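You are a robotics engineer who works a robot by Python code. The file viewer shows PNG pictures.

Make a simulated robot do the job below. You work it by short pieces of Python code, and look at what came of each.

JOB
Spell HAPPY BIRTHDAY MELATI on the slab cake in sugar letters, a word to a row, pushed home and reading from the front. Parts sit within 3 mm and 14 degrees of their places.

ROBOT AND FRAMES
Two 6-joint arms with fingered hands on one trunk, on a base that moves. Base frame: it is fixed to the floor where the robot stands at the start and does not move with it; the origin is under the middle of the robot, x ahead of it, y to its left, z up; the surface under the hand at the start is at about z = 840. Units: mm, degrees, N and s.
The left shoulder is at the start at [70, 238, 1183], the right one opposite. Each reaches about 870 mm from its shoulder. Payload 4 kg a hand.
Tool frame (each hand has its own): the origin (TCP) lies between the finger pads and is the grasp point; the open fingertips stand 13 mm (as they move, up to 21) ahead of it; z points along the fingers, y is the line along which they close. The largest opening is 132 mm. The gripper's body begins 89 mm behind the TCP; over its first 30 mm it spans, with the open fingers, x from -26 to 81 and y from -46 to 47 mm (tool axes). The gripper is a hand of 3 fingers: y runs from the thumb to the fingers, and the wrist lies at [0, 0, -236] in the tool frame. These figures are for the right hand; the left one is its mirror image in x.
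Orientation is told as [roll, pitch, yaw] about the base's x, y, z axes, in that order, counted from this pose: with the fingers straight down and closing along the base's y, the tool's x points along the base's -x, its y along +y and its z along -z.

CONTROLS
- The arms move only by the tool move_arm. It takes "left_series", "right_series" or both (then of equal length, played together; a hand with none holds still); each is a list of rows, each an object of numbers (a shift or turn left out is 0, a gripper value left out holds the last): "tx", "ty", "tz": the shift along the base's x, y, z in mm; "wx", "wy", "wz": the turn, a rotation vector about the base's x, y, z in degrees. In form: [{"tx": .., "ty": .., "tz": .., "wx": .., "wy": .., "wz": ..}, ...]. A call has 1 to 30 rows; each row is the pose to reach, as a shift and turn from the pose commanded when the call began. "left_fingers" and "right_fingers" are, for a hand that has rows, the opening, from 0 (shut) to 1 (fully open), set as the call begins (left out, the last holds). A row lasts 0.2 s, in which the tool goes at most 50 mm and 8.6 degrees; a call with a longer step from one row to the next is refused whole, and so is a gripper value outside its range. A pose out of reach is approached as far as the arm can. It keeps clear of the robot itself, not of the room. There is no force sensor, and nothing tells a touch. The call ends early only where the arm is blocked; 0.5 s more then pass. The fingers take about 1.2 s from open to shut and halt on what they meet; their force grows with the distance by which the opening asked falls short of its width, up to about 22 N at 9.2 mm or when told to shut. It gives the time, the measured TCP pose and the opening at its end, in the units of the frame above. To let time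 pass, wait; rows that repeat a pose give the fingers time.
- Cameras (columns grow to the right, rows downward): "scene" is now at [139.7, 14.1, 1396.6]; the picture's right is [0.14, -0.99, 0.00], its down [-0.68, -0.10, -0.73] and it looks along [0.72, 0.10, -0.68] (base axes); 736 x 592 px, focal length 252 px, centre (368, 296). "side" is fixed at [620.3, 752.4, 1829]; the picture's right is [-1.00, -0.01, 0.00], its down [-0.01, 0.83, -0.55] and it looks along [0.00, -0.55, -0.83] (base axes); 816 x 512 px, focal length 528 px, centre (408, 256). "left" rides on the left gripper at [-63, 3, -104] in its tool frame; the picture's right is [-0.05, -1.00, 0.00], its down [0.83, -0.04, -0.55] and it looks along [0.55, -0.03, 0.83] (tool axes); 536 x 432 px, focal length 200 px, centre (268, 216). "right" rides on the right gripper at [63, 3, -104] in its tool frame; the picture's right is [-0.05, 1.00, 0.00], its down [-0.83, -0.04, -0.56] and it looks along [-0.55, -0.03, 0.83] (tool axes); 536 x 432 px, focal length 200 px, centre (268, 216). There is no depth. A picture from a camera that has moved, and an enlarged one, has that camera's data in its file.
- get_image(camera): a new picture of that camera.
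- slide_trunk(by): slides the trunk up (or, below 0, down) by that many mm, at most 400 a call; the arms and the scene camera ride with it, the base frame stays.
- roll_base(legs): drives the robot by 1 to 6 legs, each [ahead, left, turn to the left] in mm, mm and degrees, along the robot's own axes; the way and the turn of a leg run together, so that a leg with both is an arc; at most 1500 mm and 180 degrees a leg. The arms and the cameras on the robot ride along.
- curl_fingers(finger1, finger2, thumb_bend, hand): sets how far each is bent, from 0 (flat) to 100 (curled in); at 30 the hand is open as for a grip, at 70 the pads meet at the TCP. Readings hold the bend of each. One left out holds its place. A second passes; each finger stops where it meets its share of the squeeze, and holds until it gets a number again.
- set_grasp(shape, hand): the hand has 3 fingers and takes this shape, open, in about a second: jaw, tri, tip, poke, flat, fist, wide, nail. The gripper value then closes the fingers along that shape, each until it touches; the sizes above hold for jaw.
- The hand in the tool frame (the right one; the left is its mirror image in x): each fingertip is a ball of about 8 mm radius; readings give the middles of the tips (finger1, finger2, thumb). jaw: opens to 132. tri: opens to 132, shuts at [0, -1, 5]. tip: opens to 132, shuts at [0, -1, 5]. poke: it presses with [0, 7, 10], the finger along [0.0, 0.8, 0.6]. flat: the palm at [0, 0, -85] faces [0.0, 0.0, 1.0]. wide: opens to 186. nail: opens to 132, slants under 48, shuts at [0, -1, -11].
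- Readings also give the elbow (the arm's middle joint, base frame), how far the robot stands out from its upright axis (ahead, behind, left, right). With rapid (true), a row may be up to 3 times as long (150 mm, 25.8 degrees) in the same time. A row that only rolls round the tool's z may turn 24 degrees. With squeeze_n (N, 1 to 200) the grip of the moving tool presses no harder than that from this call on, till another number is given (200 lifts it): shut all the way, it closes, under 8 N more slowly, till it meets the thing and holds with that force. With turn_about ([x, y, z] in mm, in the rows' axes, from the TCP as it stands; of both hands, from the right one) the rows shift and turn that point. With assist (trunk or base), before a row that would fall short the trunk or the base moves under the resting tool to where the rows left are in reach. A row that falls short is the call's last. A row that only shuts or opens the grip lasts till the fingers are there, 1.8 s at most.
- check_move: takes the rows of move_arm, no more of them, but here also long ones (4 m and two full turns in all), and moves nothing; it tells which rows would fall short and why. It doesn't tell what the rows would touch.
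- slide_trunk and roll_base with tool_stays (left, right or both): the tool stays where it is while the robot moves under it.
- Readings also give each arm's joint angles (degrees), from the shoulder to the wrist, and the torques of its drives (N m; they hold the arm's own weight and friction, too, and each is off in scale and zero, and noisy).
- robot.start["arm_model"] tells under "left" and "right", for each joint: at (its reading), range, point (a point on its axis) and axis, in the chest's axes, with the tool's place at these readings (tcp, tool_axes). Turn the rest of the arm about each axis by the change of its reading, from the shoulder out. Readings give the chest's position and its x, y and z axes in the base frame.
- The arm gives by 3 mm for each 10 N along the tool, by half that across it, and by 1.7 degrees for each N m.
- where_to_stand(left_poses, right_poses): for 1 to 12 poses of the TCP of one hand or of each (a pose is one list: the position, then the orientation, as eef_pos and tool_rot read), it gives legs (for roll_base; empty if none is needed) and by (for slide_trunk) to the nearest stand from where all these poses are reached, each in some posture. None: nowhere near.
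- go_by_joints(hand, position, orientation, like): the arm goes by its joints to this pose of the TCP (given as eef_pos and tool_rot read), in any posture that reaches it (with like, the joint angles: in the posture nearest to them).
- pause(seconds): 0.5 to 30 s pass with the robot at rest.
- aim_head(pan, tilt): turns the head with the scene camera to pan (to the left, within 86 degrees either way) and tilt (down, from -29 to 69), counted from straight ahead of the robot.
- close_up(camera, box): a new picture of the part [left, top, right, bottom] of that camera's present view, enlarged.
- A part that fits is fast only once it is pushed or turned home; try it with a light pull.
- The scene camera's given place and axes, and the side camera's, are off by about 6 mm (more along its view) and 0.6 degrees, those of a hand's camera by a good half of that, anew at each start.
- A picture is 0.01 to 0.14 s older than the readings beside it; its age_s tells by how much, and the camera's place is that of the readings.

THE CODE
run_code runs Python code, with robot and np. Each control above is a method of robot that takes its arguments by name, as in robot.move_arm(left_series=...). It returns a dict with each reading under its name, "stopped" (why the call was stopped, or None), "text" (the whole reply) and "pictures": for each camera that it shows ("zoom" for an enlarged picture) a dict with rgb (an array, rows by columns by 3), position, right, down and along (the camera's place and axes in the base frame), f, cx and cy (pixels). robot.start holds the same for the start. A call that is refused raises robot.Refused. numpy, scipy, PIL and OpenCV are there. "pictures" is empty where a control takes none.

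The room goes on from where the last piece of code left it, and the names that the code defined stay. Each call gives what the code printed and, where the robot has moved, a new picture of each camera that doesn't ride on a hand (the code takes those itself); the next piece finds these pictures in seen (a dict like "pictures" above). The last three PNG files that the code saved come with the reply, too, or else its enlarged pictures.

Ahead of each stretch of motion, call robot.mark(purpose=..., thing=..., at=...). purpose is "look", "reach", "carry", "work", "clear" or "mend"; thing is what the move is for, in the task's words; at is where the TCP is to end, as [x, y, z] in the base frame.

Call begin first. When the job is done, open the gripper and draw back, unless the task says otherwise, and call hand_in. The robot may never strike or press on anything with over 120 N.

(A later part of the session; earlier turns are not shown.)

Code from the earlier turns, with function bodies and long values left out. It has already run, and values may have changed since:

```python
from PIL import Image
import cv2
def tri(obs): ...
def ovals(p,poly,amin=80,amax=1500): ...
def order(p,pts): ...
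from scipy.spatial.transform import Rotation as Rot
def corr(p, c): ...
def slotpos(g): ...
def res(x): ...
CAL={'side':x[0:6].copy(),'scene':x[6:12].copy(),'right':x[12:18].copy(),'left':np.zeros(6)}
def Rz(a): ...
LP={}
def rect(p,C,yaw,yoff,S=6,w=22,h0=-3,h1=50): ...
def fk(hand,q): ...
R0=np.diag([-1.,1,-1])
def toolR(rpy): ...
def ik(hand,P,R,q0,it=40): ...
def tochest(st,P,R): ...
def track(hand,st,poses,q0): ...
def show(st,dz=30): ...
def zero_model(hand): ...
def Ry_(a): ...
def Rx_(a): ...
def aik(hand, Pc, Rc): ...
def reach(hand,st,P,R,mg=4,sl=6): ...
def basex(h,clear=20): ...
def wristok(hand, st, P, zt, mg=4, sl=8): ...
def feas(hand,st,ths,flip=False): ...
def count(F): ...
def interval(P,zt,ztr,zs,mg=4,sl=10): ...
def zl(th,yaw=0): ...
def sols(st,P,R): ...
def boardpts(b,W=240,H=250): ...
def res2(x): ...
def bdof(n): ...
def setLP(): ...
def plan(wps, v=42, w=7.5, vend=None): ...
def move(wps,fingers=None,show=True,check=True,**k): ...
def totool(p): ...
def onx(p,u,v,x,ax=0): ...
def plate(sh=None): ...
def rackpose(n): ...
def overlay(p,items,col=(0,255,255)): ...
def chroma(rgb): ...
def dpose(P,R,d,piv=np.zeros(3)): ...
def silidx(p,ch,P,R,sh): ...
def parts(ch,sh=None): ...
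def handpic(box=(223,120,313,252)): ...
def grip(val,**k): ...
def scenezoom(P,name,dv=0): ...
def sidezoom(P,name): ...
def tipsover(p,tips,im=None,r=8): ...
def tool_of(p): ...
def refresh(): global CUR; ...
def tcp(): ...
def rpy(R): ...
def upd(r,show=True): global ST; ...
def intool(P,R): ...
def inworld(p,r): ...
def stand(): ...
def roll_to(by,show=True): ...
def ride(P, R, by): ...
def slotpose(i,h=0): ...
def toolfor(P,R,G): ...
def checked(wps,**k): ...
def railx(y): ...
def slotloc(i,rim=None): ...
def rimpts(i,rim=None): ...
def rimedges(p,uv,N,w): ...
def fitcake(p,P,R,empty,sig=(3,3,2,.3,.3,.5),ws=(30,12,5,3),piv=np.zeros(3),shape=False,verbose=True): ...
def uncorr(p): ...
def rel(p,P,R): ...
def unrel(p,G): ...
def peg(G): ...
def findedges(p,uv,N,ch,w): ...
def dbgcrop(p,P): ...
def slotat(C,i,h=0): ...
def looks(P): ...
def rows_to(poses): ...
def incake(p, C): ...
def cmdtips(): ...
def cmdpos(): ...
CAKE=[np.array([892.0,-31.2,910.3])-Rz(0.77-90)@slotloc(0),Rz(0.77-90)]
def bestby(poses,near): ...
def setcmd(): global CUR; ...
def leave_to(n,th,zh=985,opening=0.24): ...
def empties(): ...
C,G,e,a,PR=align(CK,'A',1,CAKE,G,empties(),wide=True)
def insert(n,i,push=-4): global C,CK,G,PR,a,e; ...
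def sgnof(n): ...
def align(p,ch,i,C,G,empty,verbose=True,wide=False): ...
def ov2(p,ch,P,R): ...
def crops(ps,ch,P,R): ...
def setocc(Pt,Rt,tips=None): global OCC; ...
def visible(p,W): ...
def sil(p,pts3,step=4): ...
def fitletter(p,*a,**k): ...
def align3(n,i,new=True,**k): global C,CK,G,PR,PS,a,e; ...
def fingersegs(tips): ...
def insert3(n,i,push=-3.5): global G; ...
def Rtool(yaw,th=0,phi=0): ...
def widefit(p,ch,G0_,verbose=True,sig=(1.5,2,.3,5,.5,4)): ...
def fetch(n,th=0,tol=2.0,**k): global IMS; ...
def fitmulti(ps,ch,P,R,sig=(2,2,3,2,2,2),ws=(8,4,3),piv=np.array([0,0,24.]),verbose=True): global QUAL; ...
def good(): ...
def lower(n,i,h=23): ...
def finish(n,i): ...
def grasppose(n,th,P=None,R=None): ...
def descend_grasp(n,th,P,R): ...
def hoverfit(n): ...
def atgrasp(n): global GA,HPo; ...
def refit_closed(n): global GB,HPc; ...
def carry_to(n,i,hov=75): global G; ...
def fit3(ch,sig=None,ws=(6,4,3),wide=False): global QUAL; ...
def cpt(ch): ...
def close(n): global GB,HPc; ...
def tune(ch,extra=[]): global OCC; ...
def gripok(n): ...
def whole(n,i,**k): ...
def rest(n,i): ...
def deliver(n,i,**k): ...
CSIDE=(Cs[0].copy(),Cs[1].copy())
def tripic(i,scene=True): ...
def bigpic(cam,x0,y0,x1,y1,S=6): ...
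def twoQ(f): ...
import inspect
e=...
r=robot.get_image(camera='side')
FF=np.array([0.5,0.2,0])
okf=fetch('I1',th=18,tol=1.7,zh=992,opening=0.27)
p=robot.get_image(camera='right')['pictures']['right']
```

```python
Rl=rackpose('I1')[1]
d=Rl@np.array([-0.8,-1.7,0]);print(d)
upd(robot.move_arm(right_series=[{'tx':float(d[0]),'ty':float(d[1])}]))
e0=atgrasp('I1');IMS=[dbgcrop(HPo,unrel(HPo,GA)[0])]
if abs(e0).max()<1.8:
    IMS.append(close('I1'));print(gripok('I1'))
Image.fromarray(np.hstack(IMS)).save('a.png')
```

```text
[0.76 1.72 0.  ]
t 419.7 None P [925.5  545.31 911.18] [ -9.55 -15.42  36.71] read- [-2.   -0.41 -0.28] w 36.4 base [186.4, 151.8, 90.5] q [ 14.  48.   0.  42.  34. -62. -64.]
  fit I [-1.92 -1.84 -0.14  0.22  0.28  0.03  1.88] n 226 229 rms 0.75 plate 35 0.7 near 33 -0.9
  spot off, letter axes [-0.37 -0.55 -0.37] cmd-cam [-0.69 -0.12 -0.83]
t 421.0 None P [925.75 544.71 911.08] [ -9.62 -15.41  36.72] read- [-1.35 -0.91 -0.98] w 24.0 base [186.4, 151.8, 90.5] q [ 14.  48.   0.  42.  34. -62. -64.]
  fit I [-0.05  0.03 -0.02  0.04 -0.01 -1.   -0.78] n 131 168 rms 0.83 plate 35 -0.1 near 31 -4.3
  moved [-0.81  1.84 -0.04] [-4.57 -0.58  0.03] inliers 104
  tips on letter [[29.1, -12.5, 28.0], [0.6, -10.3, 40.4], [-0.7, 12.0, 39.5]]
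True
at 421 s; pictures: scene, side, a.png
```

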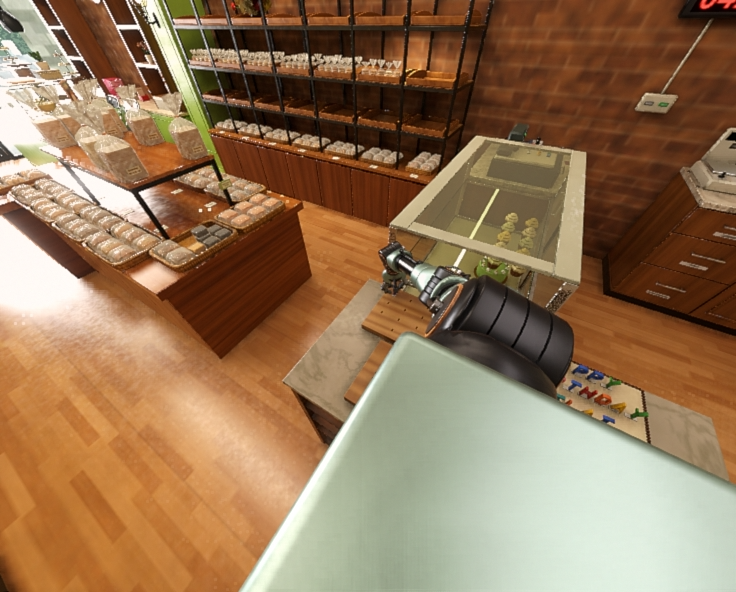

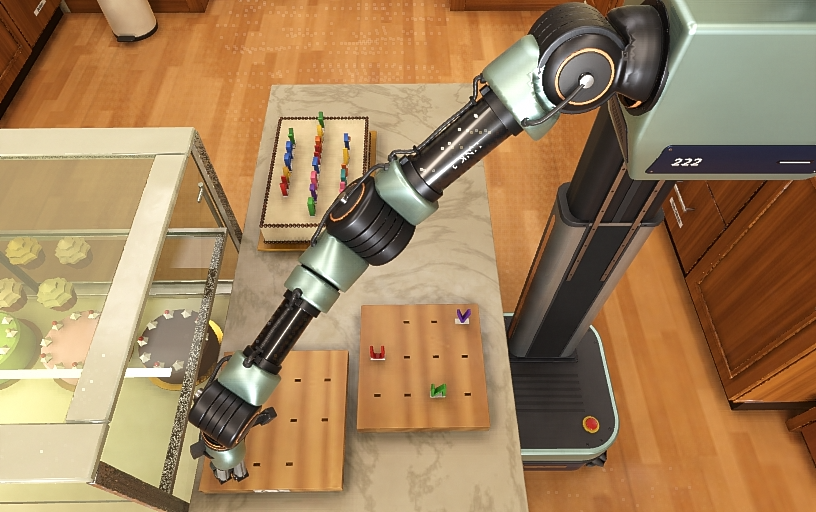

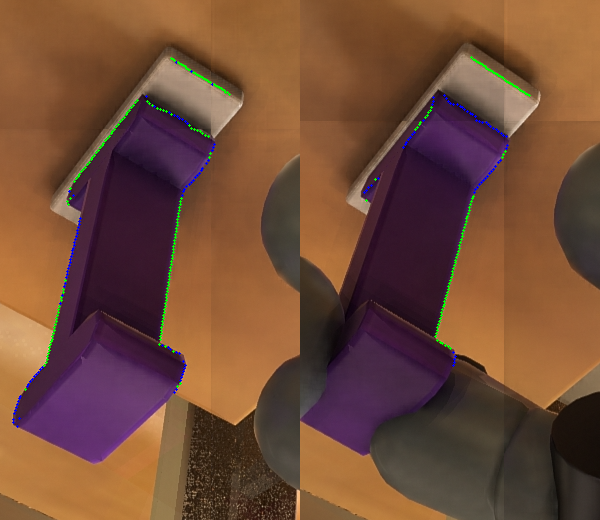

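```python
P0,R0_=unrel(HPc,GA)
P,R,d=fitletter(HPc,'I',P0,R0_,sig=(1.5,2,.3,3,1,2),ws=(10,6,4,3),verbose=True)
print(P-P0,np.degrees(Rot.from_matrix(R0_.T@R).as_rotvec()))
im=dbgcrop(HPc,P)
Image.fromarray(cv2.resize(im,None,fx=1.6,fy=1.6)).save('a.png')
GB2=rel(HPc,P,R);print([np.round(GB2[1].T@(np.array(t)-GB2[0]),1).tolist() for t in ST['right_fingertips']])
```

```text
  fit I [-0.63  0.61  0.   -4.51 -0.51 -0.07 -0.9 ] n 128 168 rms 0.83 plate 35 0.0 near 29 -4.3
[0.39 1.29 0.07] [-4.51 -0.51 -0.07]
[[29.1, -12.4, 28.0], [0.6, -10.2, 40.4], [-0.8, 12.0, 39.5]]
at 421 s; pictures: a.png
```

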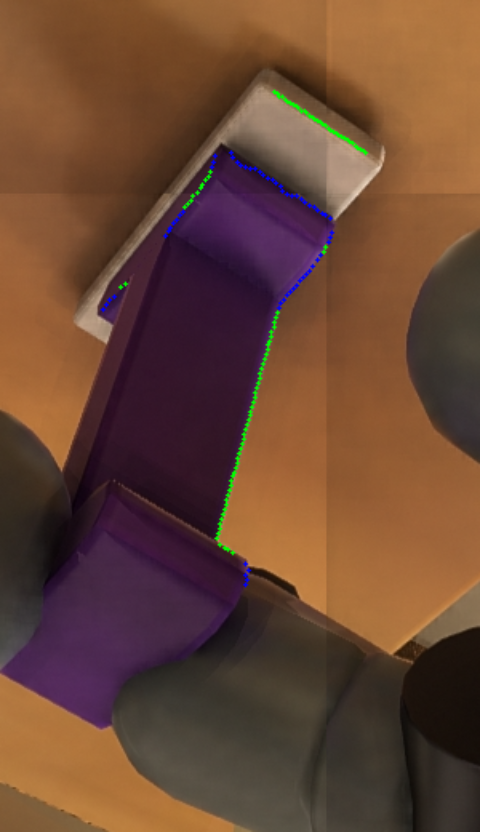

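```python
carry_to('I1',18)
im=align3('I1',18,wide=True)
print(good(),a,e,QUAL)
Image.fromarray(im).save('a.png')
```

```text
stand (-690.0, (-820, -670))
  cmd-cam [-0.97  0.71 -0.62]
t 424.9 None P [ 754.33  623.32 1026.54] [-13.   -12.94 126.44] read- [0.37 0.98 0.76] w 21.8 base [186.4, 151.8, 90.5] q [  -8.   64.    0.   89.   61.  -64. -124.]
EMPTY? 108
Traceback (most recent call last):
  File "code97", line 1, in <module>
    carry_to('I1',18)
    ~~~~~~~~^^^^^^^^^
  File "code71", line 14, in carry_to
    if cnt<120: print('EMPTY?',cnt);save(p,'a.png');raise SystemExit
                                                    ^^^^^^^^^^^^^^^^
SystemExit
at 425 s; pictures: scene, side, a.png
```

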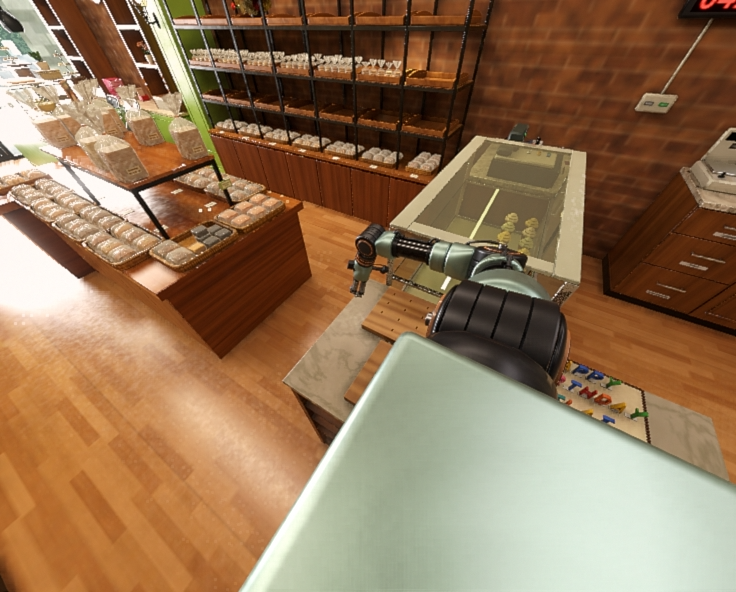

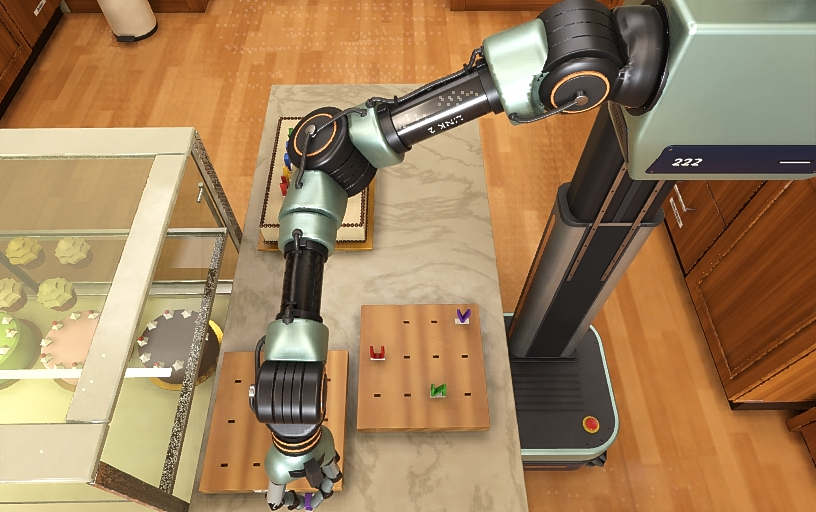

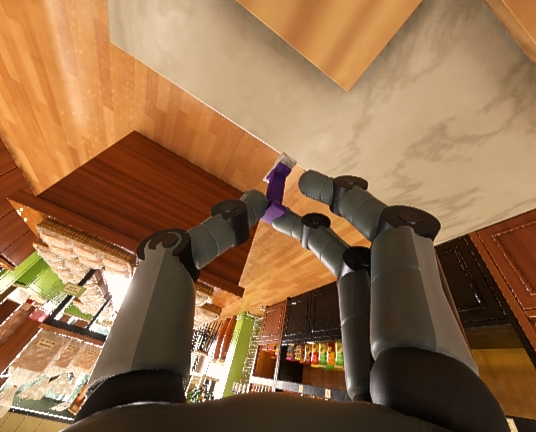

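```python
r=roll_to(-690.0)
if not r['stopped']:
    im=align3('I1',18,wide=True)
    print(good(),a,e,QUAL)
    Image.fromarray(im).save('a.png')
```

```text
t 429.9 None P [ 763.65 -210.46 1027.65] [-13.06 -12.93 126.91] read- [-0.05  2.26 -0.25] w 21.8 base [201.5, -683.2, 90.7] q [  -8.   64.    0.   89.   61.  -64. -124.]
  cake [ 1.52 -1.58  0.02  0.    0.02  0.02] sd [0.28 0.11 0.67 0.15 0.15 0.19] [(18, 56)] rms 0.23
  moved [ 2.6  -1.81  1.07] [ 5.38 -1.2  -2.73] inl [(150, 219), (83, 89)]
  peg [ 2.32  4.14 58.96] tilt [ 5.27 -1.55 -2.8 ]
True [ 5.27 -1.55 -2.8 ] [ 2.32  4.14 58.96] [(150, 219), (83, 89)]
at 430 s; pictures: scene, side, a.png
```

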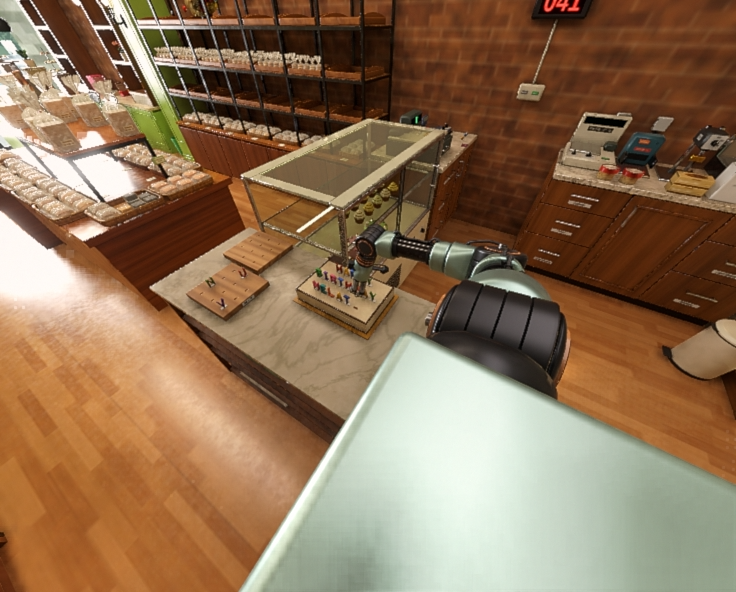

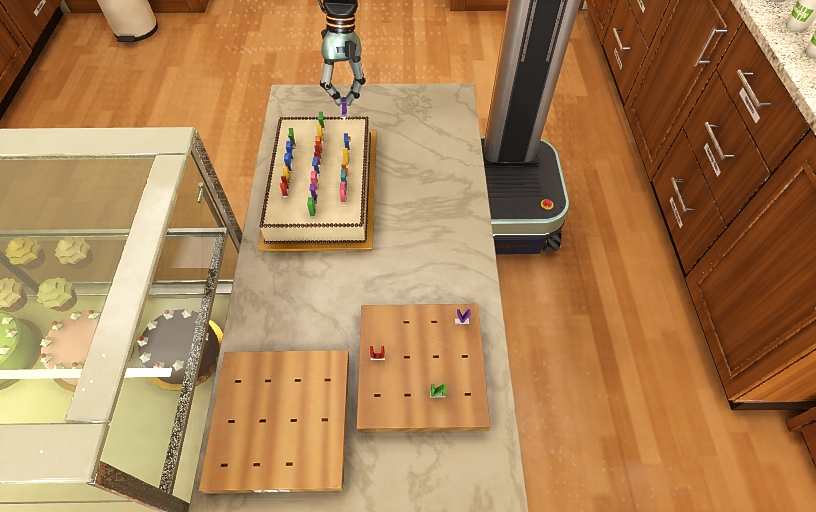

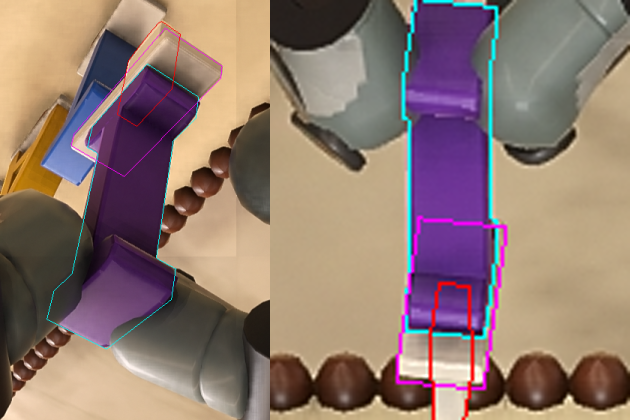

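```python
im=lower('I1',18)
print(good(),a,e,QUAL)
Image.fromarray(im).save('a.png')
```

```text
t 431.1 None P [ 765.94 -207.17  974.26] [ -9.73 -17.43 129.06] read- [-0.24 -0.03 -0.86] w 21.6 base [201.5, -683.3, 90.7] q [  -4.   56.    0.   78.   65.  -61. -139.]
  cake [-0.34 -1.02  0.95 -0.    0.02 -0.02] sd [0.32 0.17 0.57 0.15 0.15 0.19] [(18, 43)] rms 0.25
  multi I [ 0.2  -0.13  0.14  0.41  0.68 -0.19] inl [(133, 222), (73, 83)]
  peg [-1.15  0.64  5.02] tilt [0.4  0.79 0.06]
  disc [-0.79  1.06 -0.56] now [-0.81  0.31 -0.14]
True [0.4  0.79 0.06] [-1.15  0.64  5.02] [(133, 222), (73, 83)]
at 431 s; pictures: scene, side, a.png
```

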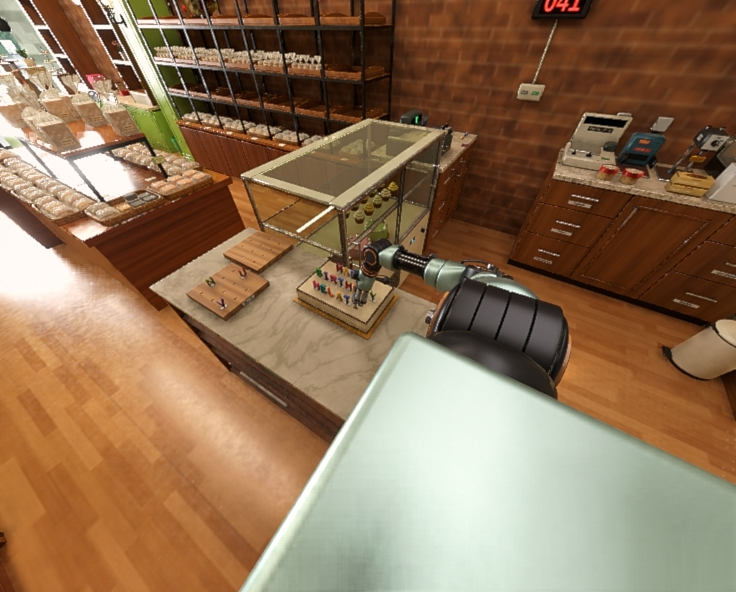

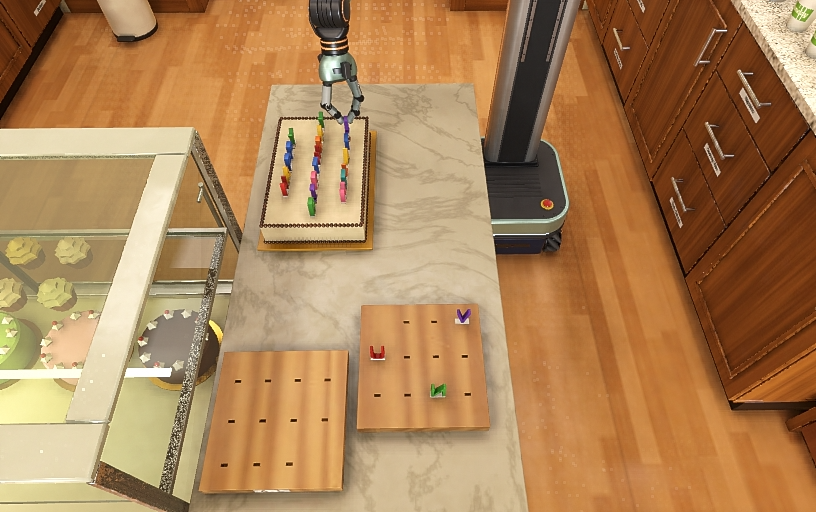

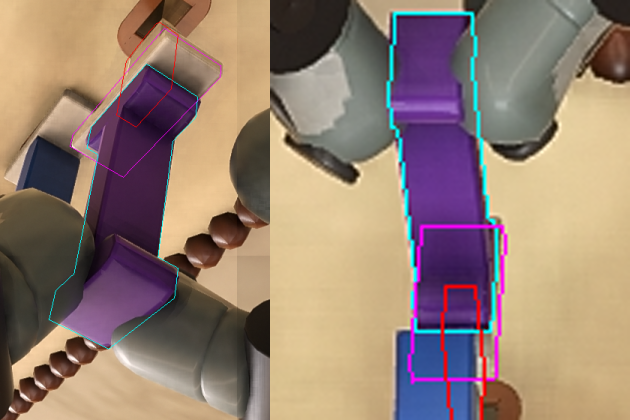

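```python
print('before',ST['right_joint torques'][:4])
ok,im=finish('I1',18)
print(ok,e,a,QUAL)
if im is not None: Image.fromarray(im).save('a.png')
else: Image.fromarray(robot.get_image(camera='right')['pictures']['right']['rgb']).save('a.png')
```

```text
before [4.99, 15.2, 1.9, 2.69]
t 432.7 None P [ 765.48 -208.43  949.5 ] [ -9.36 -17.09 128.93] read- [ 0.82  1.83 -1.4 ] w 21.2 base [201.5, -683.3, 90.7] q [  -1.   52.    0.   73.   62.  -61. -143.]
  torques [4.55, 12.07, 2.22, 0.68]
  no rims in the hand picture
  multi I [-0.22 -0.18  0.09  0.35  0.34 -0.13] inl [(143, 222), (19, 84)]
  peg [ -0.29  -0.76 -18.73] tilt [ 0.67  0.66 -0.1 ]
  slip [-0.34 -0.32  0.06]
  SEATED
True [ -0.29  -0.76 -18.73] [ 0.67  0.66 -0.1 ] [(143, 222), (19, 84)]
at 433 s; pictures: scene, side, a.png
```

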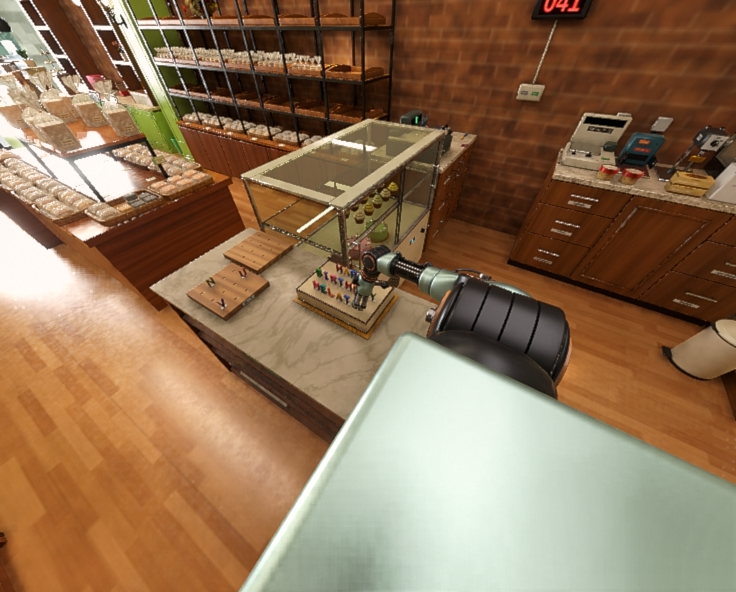

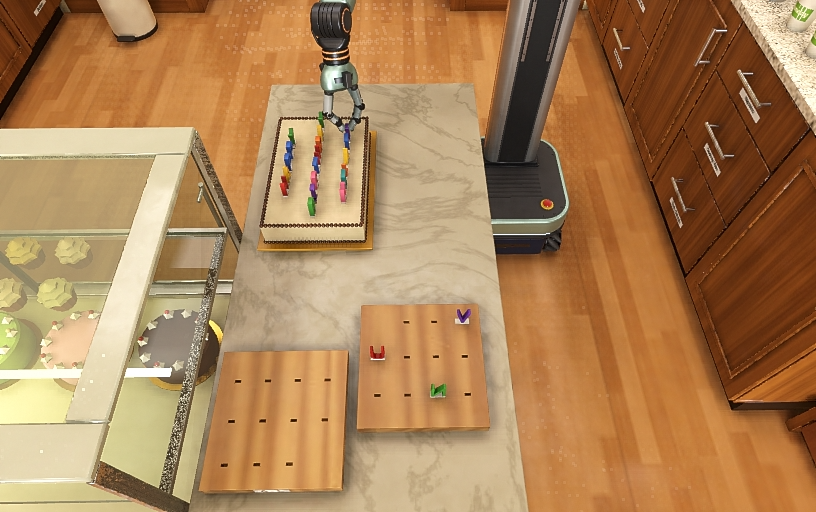

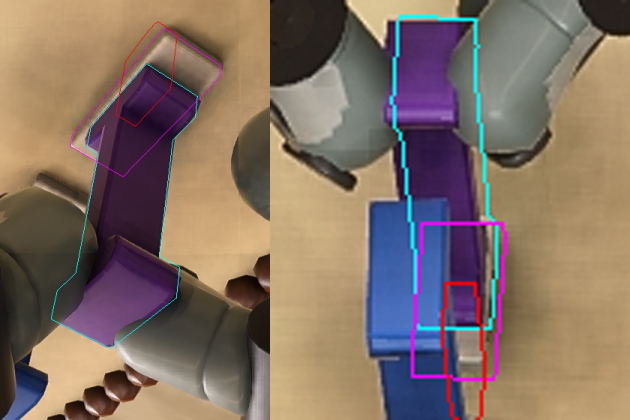

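```python
setcmd();P0,R0_=tcp()
up=P0+[0,0,45];up2=P0+[-12,-2,70]
Pe=np.array([610.,-250.,1060.]);Re=Rot.from_euler('z',55,degrees=True).as_matrix()@R0
rows=[{'tz':0},{'tz':1}]+plan([(up,R0_),(up2,R0_)],v=38)
t=robot.check_move(right_series=rows)['text'];print(t[:300])
rv=np.degrees((Rot.from_matrix(Re)*Rot.from_matrix(R0_).inv()).as_rotvec());d=Pe-P0
t2=robot.check_move(right_series=[rows[-1],dict(zip(['tx','ty','tz','wx','wy','wz'],[float(v) for v in np.r_[d,rv]]))])['text'];print(t2[:400])
if 'every row is in reach' in t and 'every row is in reach' in t2:
    robot.mark(purpose='clear',thing='letter I',at=[float(v) for v in Pe])
    upd(robot.move_arm(right_series=rows,right_fingers=0.27))
    move([(Pe,Re)],fingers=1.0,v=40,w=8)
p=robot.get_image(camera='right')['pictures']['right'];Image.fromarray(p['rgb']).save('a.png')
```

```text
cmd-cam [ 0.35  0.53 -2.76]
every row is in reach
right fingertips at the last pose, as now bent (base frame): [[740.0, -232.0, 1005.0], [739.0, -205.0, 1015.0], [761.0, -204.0, 1015.0]]
every row is in reach
right fingertips at the last pose, as now bent (base frame): [[582.0, -245.0, 1055.0], [610.0, -235.0, 1056.0], [617.0, -255.0, 1057.0]]
t 434.3 None P [ 754.35 -208.06 1016.72] [ -8.74 -17.04 128.7 ] read- [-0.75 -1.24 -0.52] w 36.2 base [201.5, -683.3, 90.8] q [  -7.   64.    0.   86.   69.  -62. -132.]
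t 437.1 None P [ 609.2  -252.05 1061.31] [-0.34  0.38 54.94] read- [ 0.7  -0.15 -0.91] w 132.0 base [201.5, -683.3, 90.7] q [   5.   44.    0.  107.   47. -108.  -41.]
at 437 s; pictures: scene, side, a.png
```

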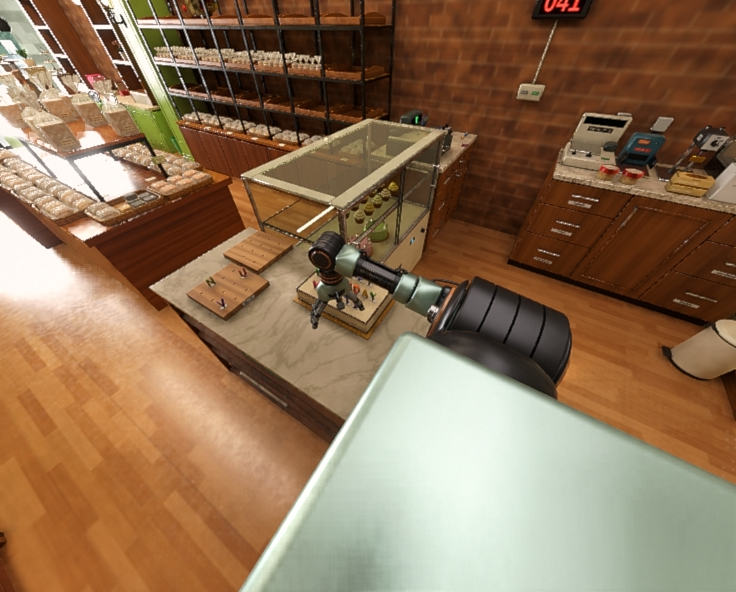

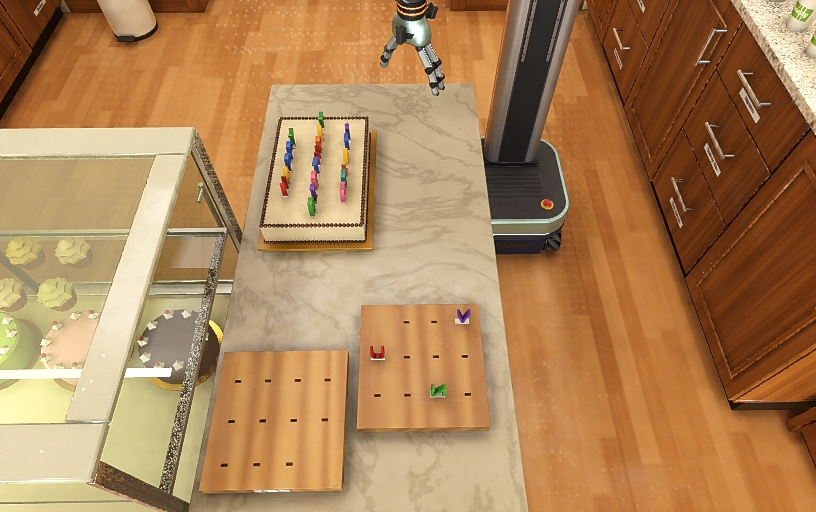

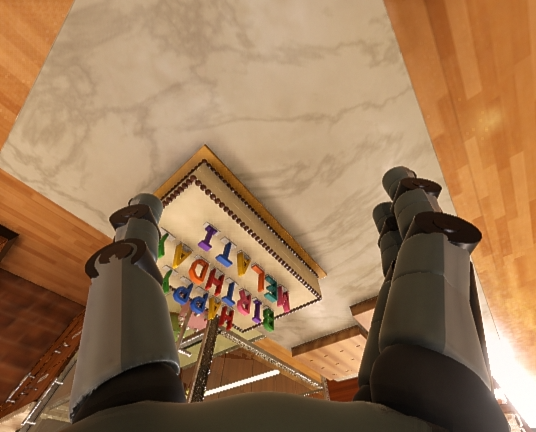

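```python
p=handpic((140,190,330,345))
print(p['rgb'].shape)
# re-aim the picture to an upright view centred on the cake
ctr=np.mean([slotat(CAKE,i)[0] for i in range(19)],axis=0)+[0,0,15]
pos=np.array(p['position'],float);al=(ctr-pos)/np.linalg.norm(ctr-pos);rt=np.cross(al,[0,0,1.]);rt/=np.linalg.norm(rt);dn=np.cross(al,rt)
W,H,f=1400,900,1500
uu,vv=np.meshgrid(np.arange(W)-W/2,np.arange(H)-H/2)
D=al+uu[...,None]/f*rt+vv[...,None]/f*dn
z=D@np.array(p['along']);mx=(D@np.array(p['right']))/z*p['f']+p['cx'];my=(D@np.array(p['down']))/z*p['f']+p['cy']
out=cv2.remap(np.ascontiguousarray(p['rgb']),mx.astype('f4'),my.astype('f4'),cv2.INTER_CUBIC)
Image.fromarray(out).save('a.png')
s=bigpic('side',245,80,380,235);Image.fromarray(s['rgb']).save('b.png');print(s['rgb'].shape)
```

```text
(930, 1140, 3)
(930, 810, 3)
at 437 s; pictures: a.png, b.png
```

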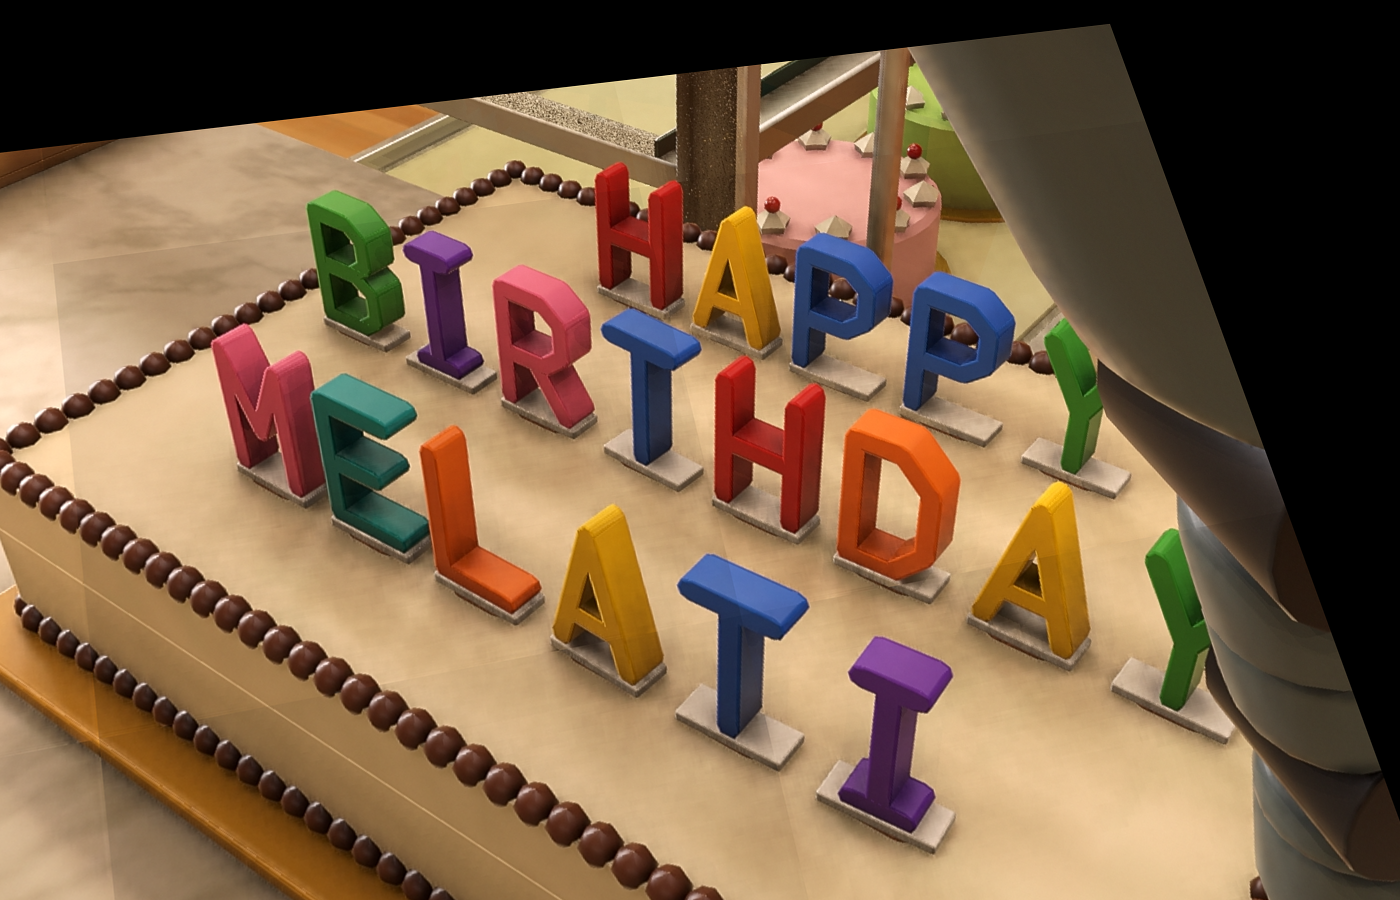

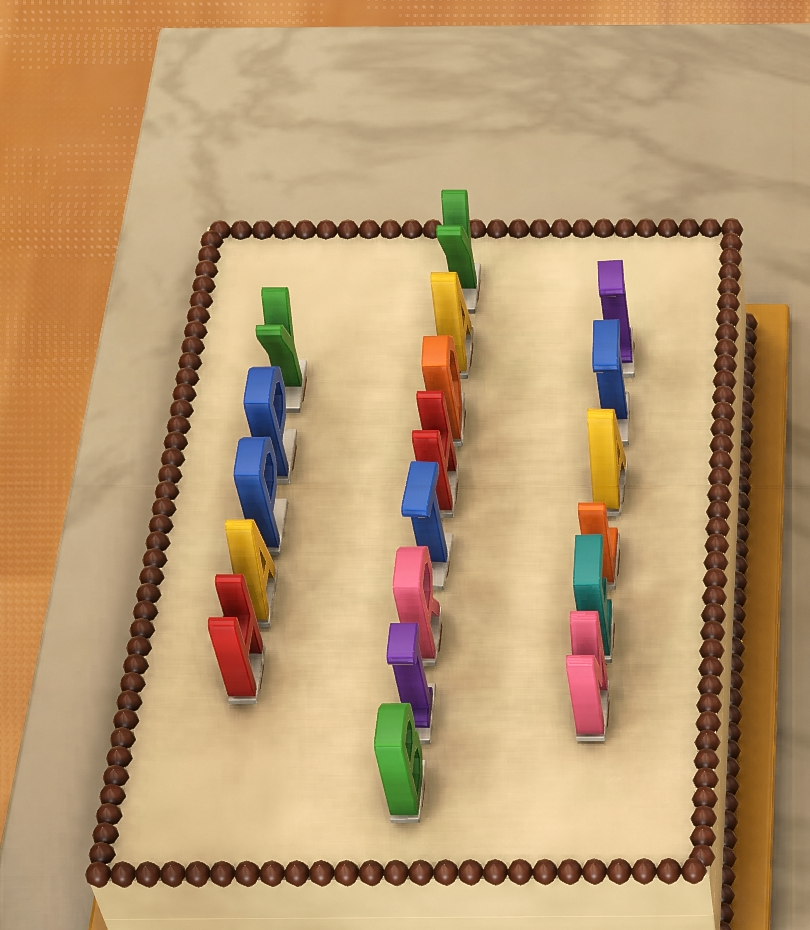

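```python
s=corr(bigpic('side',245,80,380,235),CAL['side'])
PSF=[incake(p,tuple(CAKE)),incake(s,CSIDE)]
Pt,Rt=tcp();setocc(CAKE[1].T@(Pt-CAKE[0]),CAKE[1].T@Rt)
word='HAPPYBIRTHDAYMELATI';RES=[]
for i,ch in enumerate(word):
    try:
        P,R=fitmulti(PSF,ch,slotloc(i).astype(float),np.eye(3),sig=(2,2,2,3,3,3),ws=(12,8,5,3),piv=np.array([0,0,0.]),verbose=False)
        RES.append(np.r_[P-slotloc(i),np.degrees(Rot.from_matrix(R).as_rotvec())]);print(i,ch,np.round(RES[-1],1),QUAL)
    except Exception as ex: print(i,ch,'fail',ex)
print(np.median(RES,axis=0))
Image.fromarray(out[140:880,180:1280]).save('a.png')
```

```text
0 H [ 0.2  0.2 -0.8  0.   0.2  0. ] [(149, 158), (136, 143)]
1 A [ 0.3 -0.2 -0.9  0.3  0.3 -1.4] [(95, 111), (81, 114)]
2 P [-0.6 -0.  -0.9  0.1  0.1  0. ] [(109, 141), (78, 117)]
3 P [-0.8  0.7 -0.8  0.4  0.4 -0.4] [(114, 154), (85, 115)]
4 Y [ 0.2  0.6 -0.7  0.3 -0.1  0.5] [(64, 140), (86, 108)]
5 B [-0.1  0.3 -0.3  0.4  0.9  0.3] [(89, 102), (111, 116)]
6 I [-1.  -0.3 -0.5 -0.   0.2  0.2] [(91, 109), (97, 113)]
7 R [-0.7  0.3 -0.7 -0.3  0.1 -0.1] [(120, 139), (93, 119)]
8 T [-0.2  0.2 -0.6  0.2  0.2 -2.8] [(101, 115), (99, 114)]
9 H [-0.6  0.4 -0.9  0.1  0.4  0.5] [(155, 175), (87, 128)]
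10 D [-0.2  0.6 -0.7  0.2  0.5  2.2] [(170, 184), (67, 110)]
11 A [ 0.1  0.5 -1.  -0.   0.3 -0.8] [(125, 137), (80, 109)]
12 Y [-0.3  0.3 -1.1  0.   0.2 -0.3] [(61, 153), (80, 104)]
13 M [-0.3  0.4 -0.7  0.1  0.7 -0.3] [(91, 125), (121, 131)]
14 E [-0.1  0.3 -0.4 -0.3  0.1  1.5] [(120, 135), (96, 128)]
15 L [-0.7  0.6 -0.7  0.1  0.2 -0.3] [(112, 126), (62, 94)]
16 A [-0.3  0.1 -1.   0.1  0.6 -2.9] [(110, 116), (96, 107)]
17 T [-0.  -0.  -0.7 -0.2  0.   2.1] [(95, 128), (88, 106)]
18 I [-0.1  0.2 -0.5  0.1  0.4  3.2] [(112, 135), (63, 99)]
[-0.18  0.31 -0.73  0.08  0.22  0.  ]
at 437 s; pictures: a.png
```

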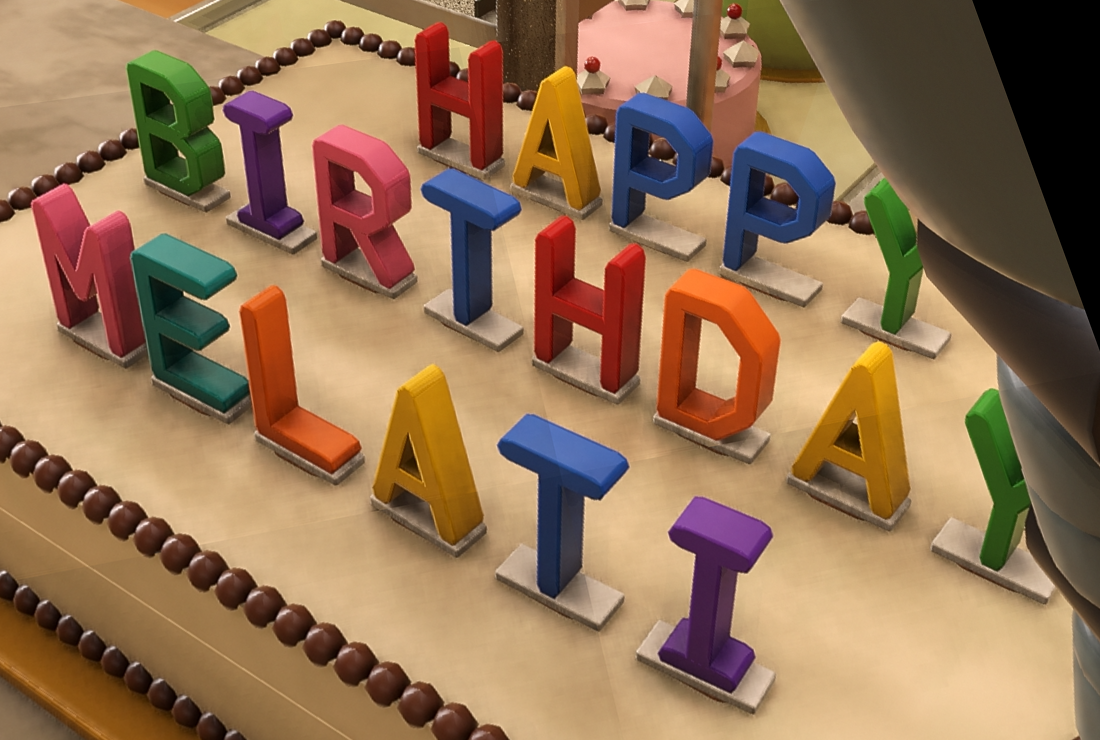

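Request:
hand_in()

```text
Handed in.
```

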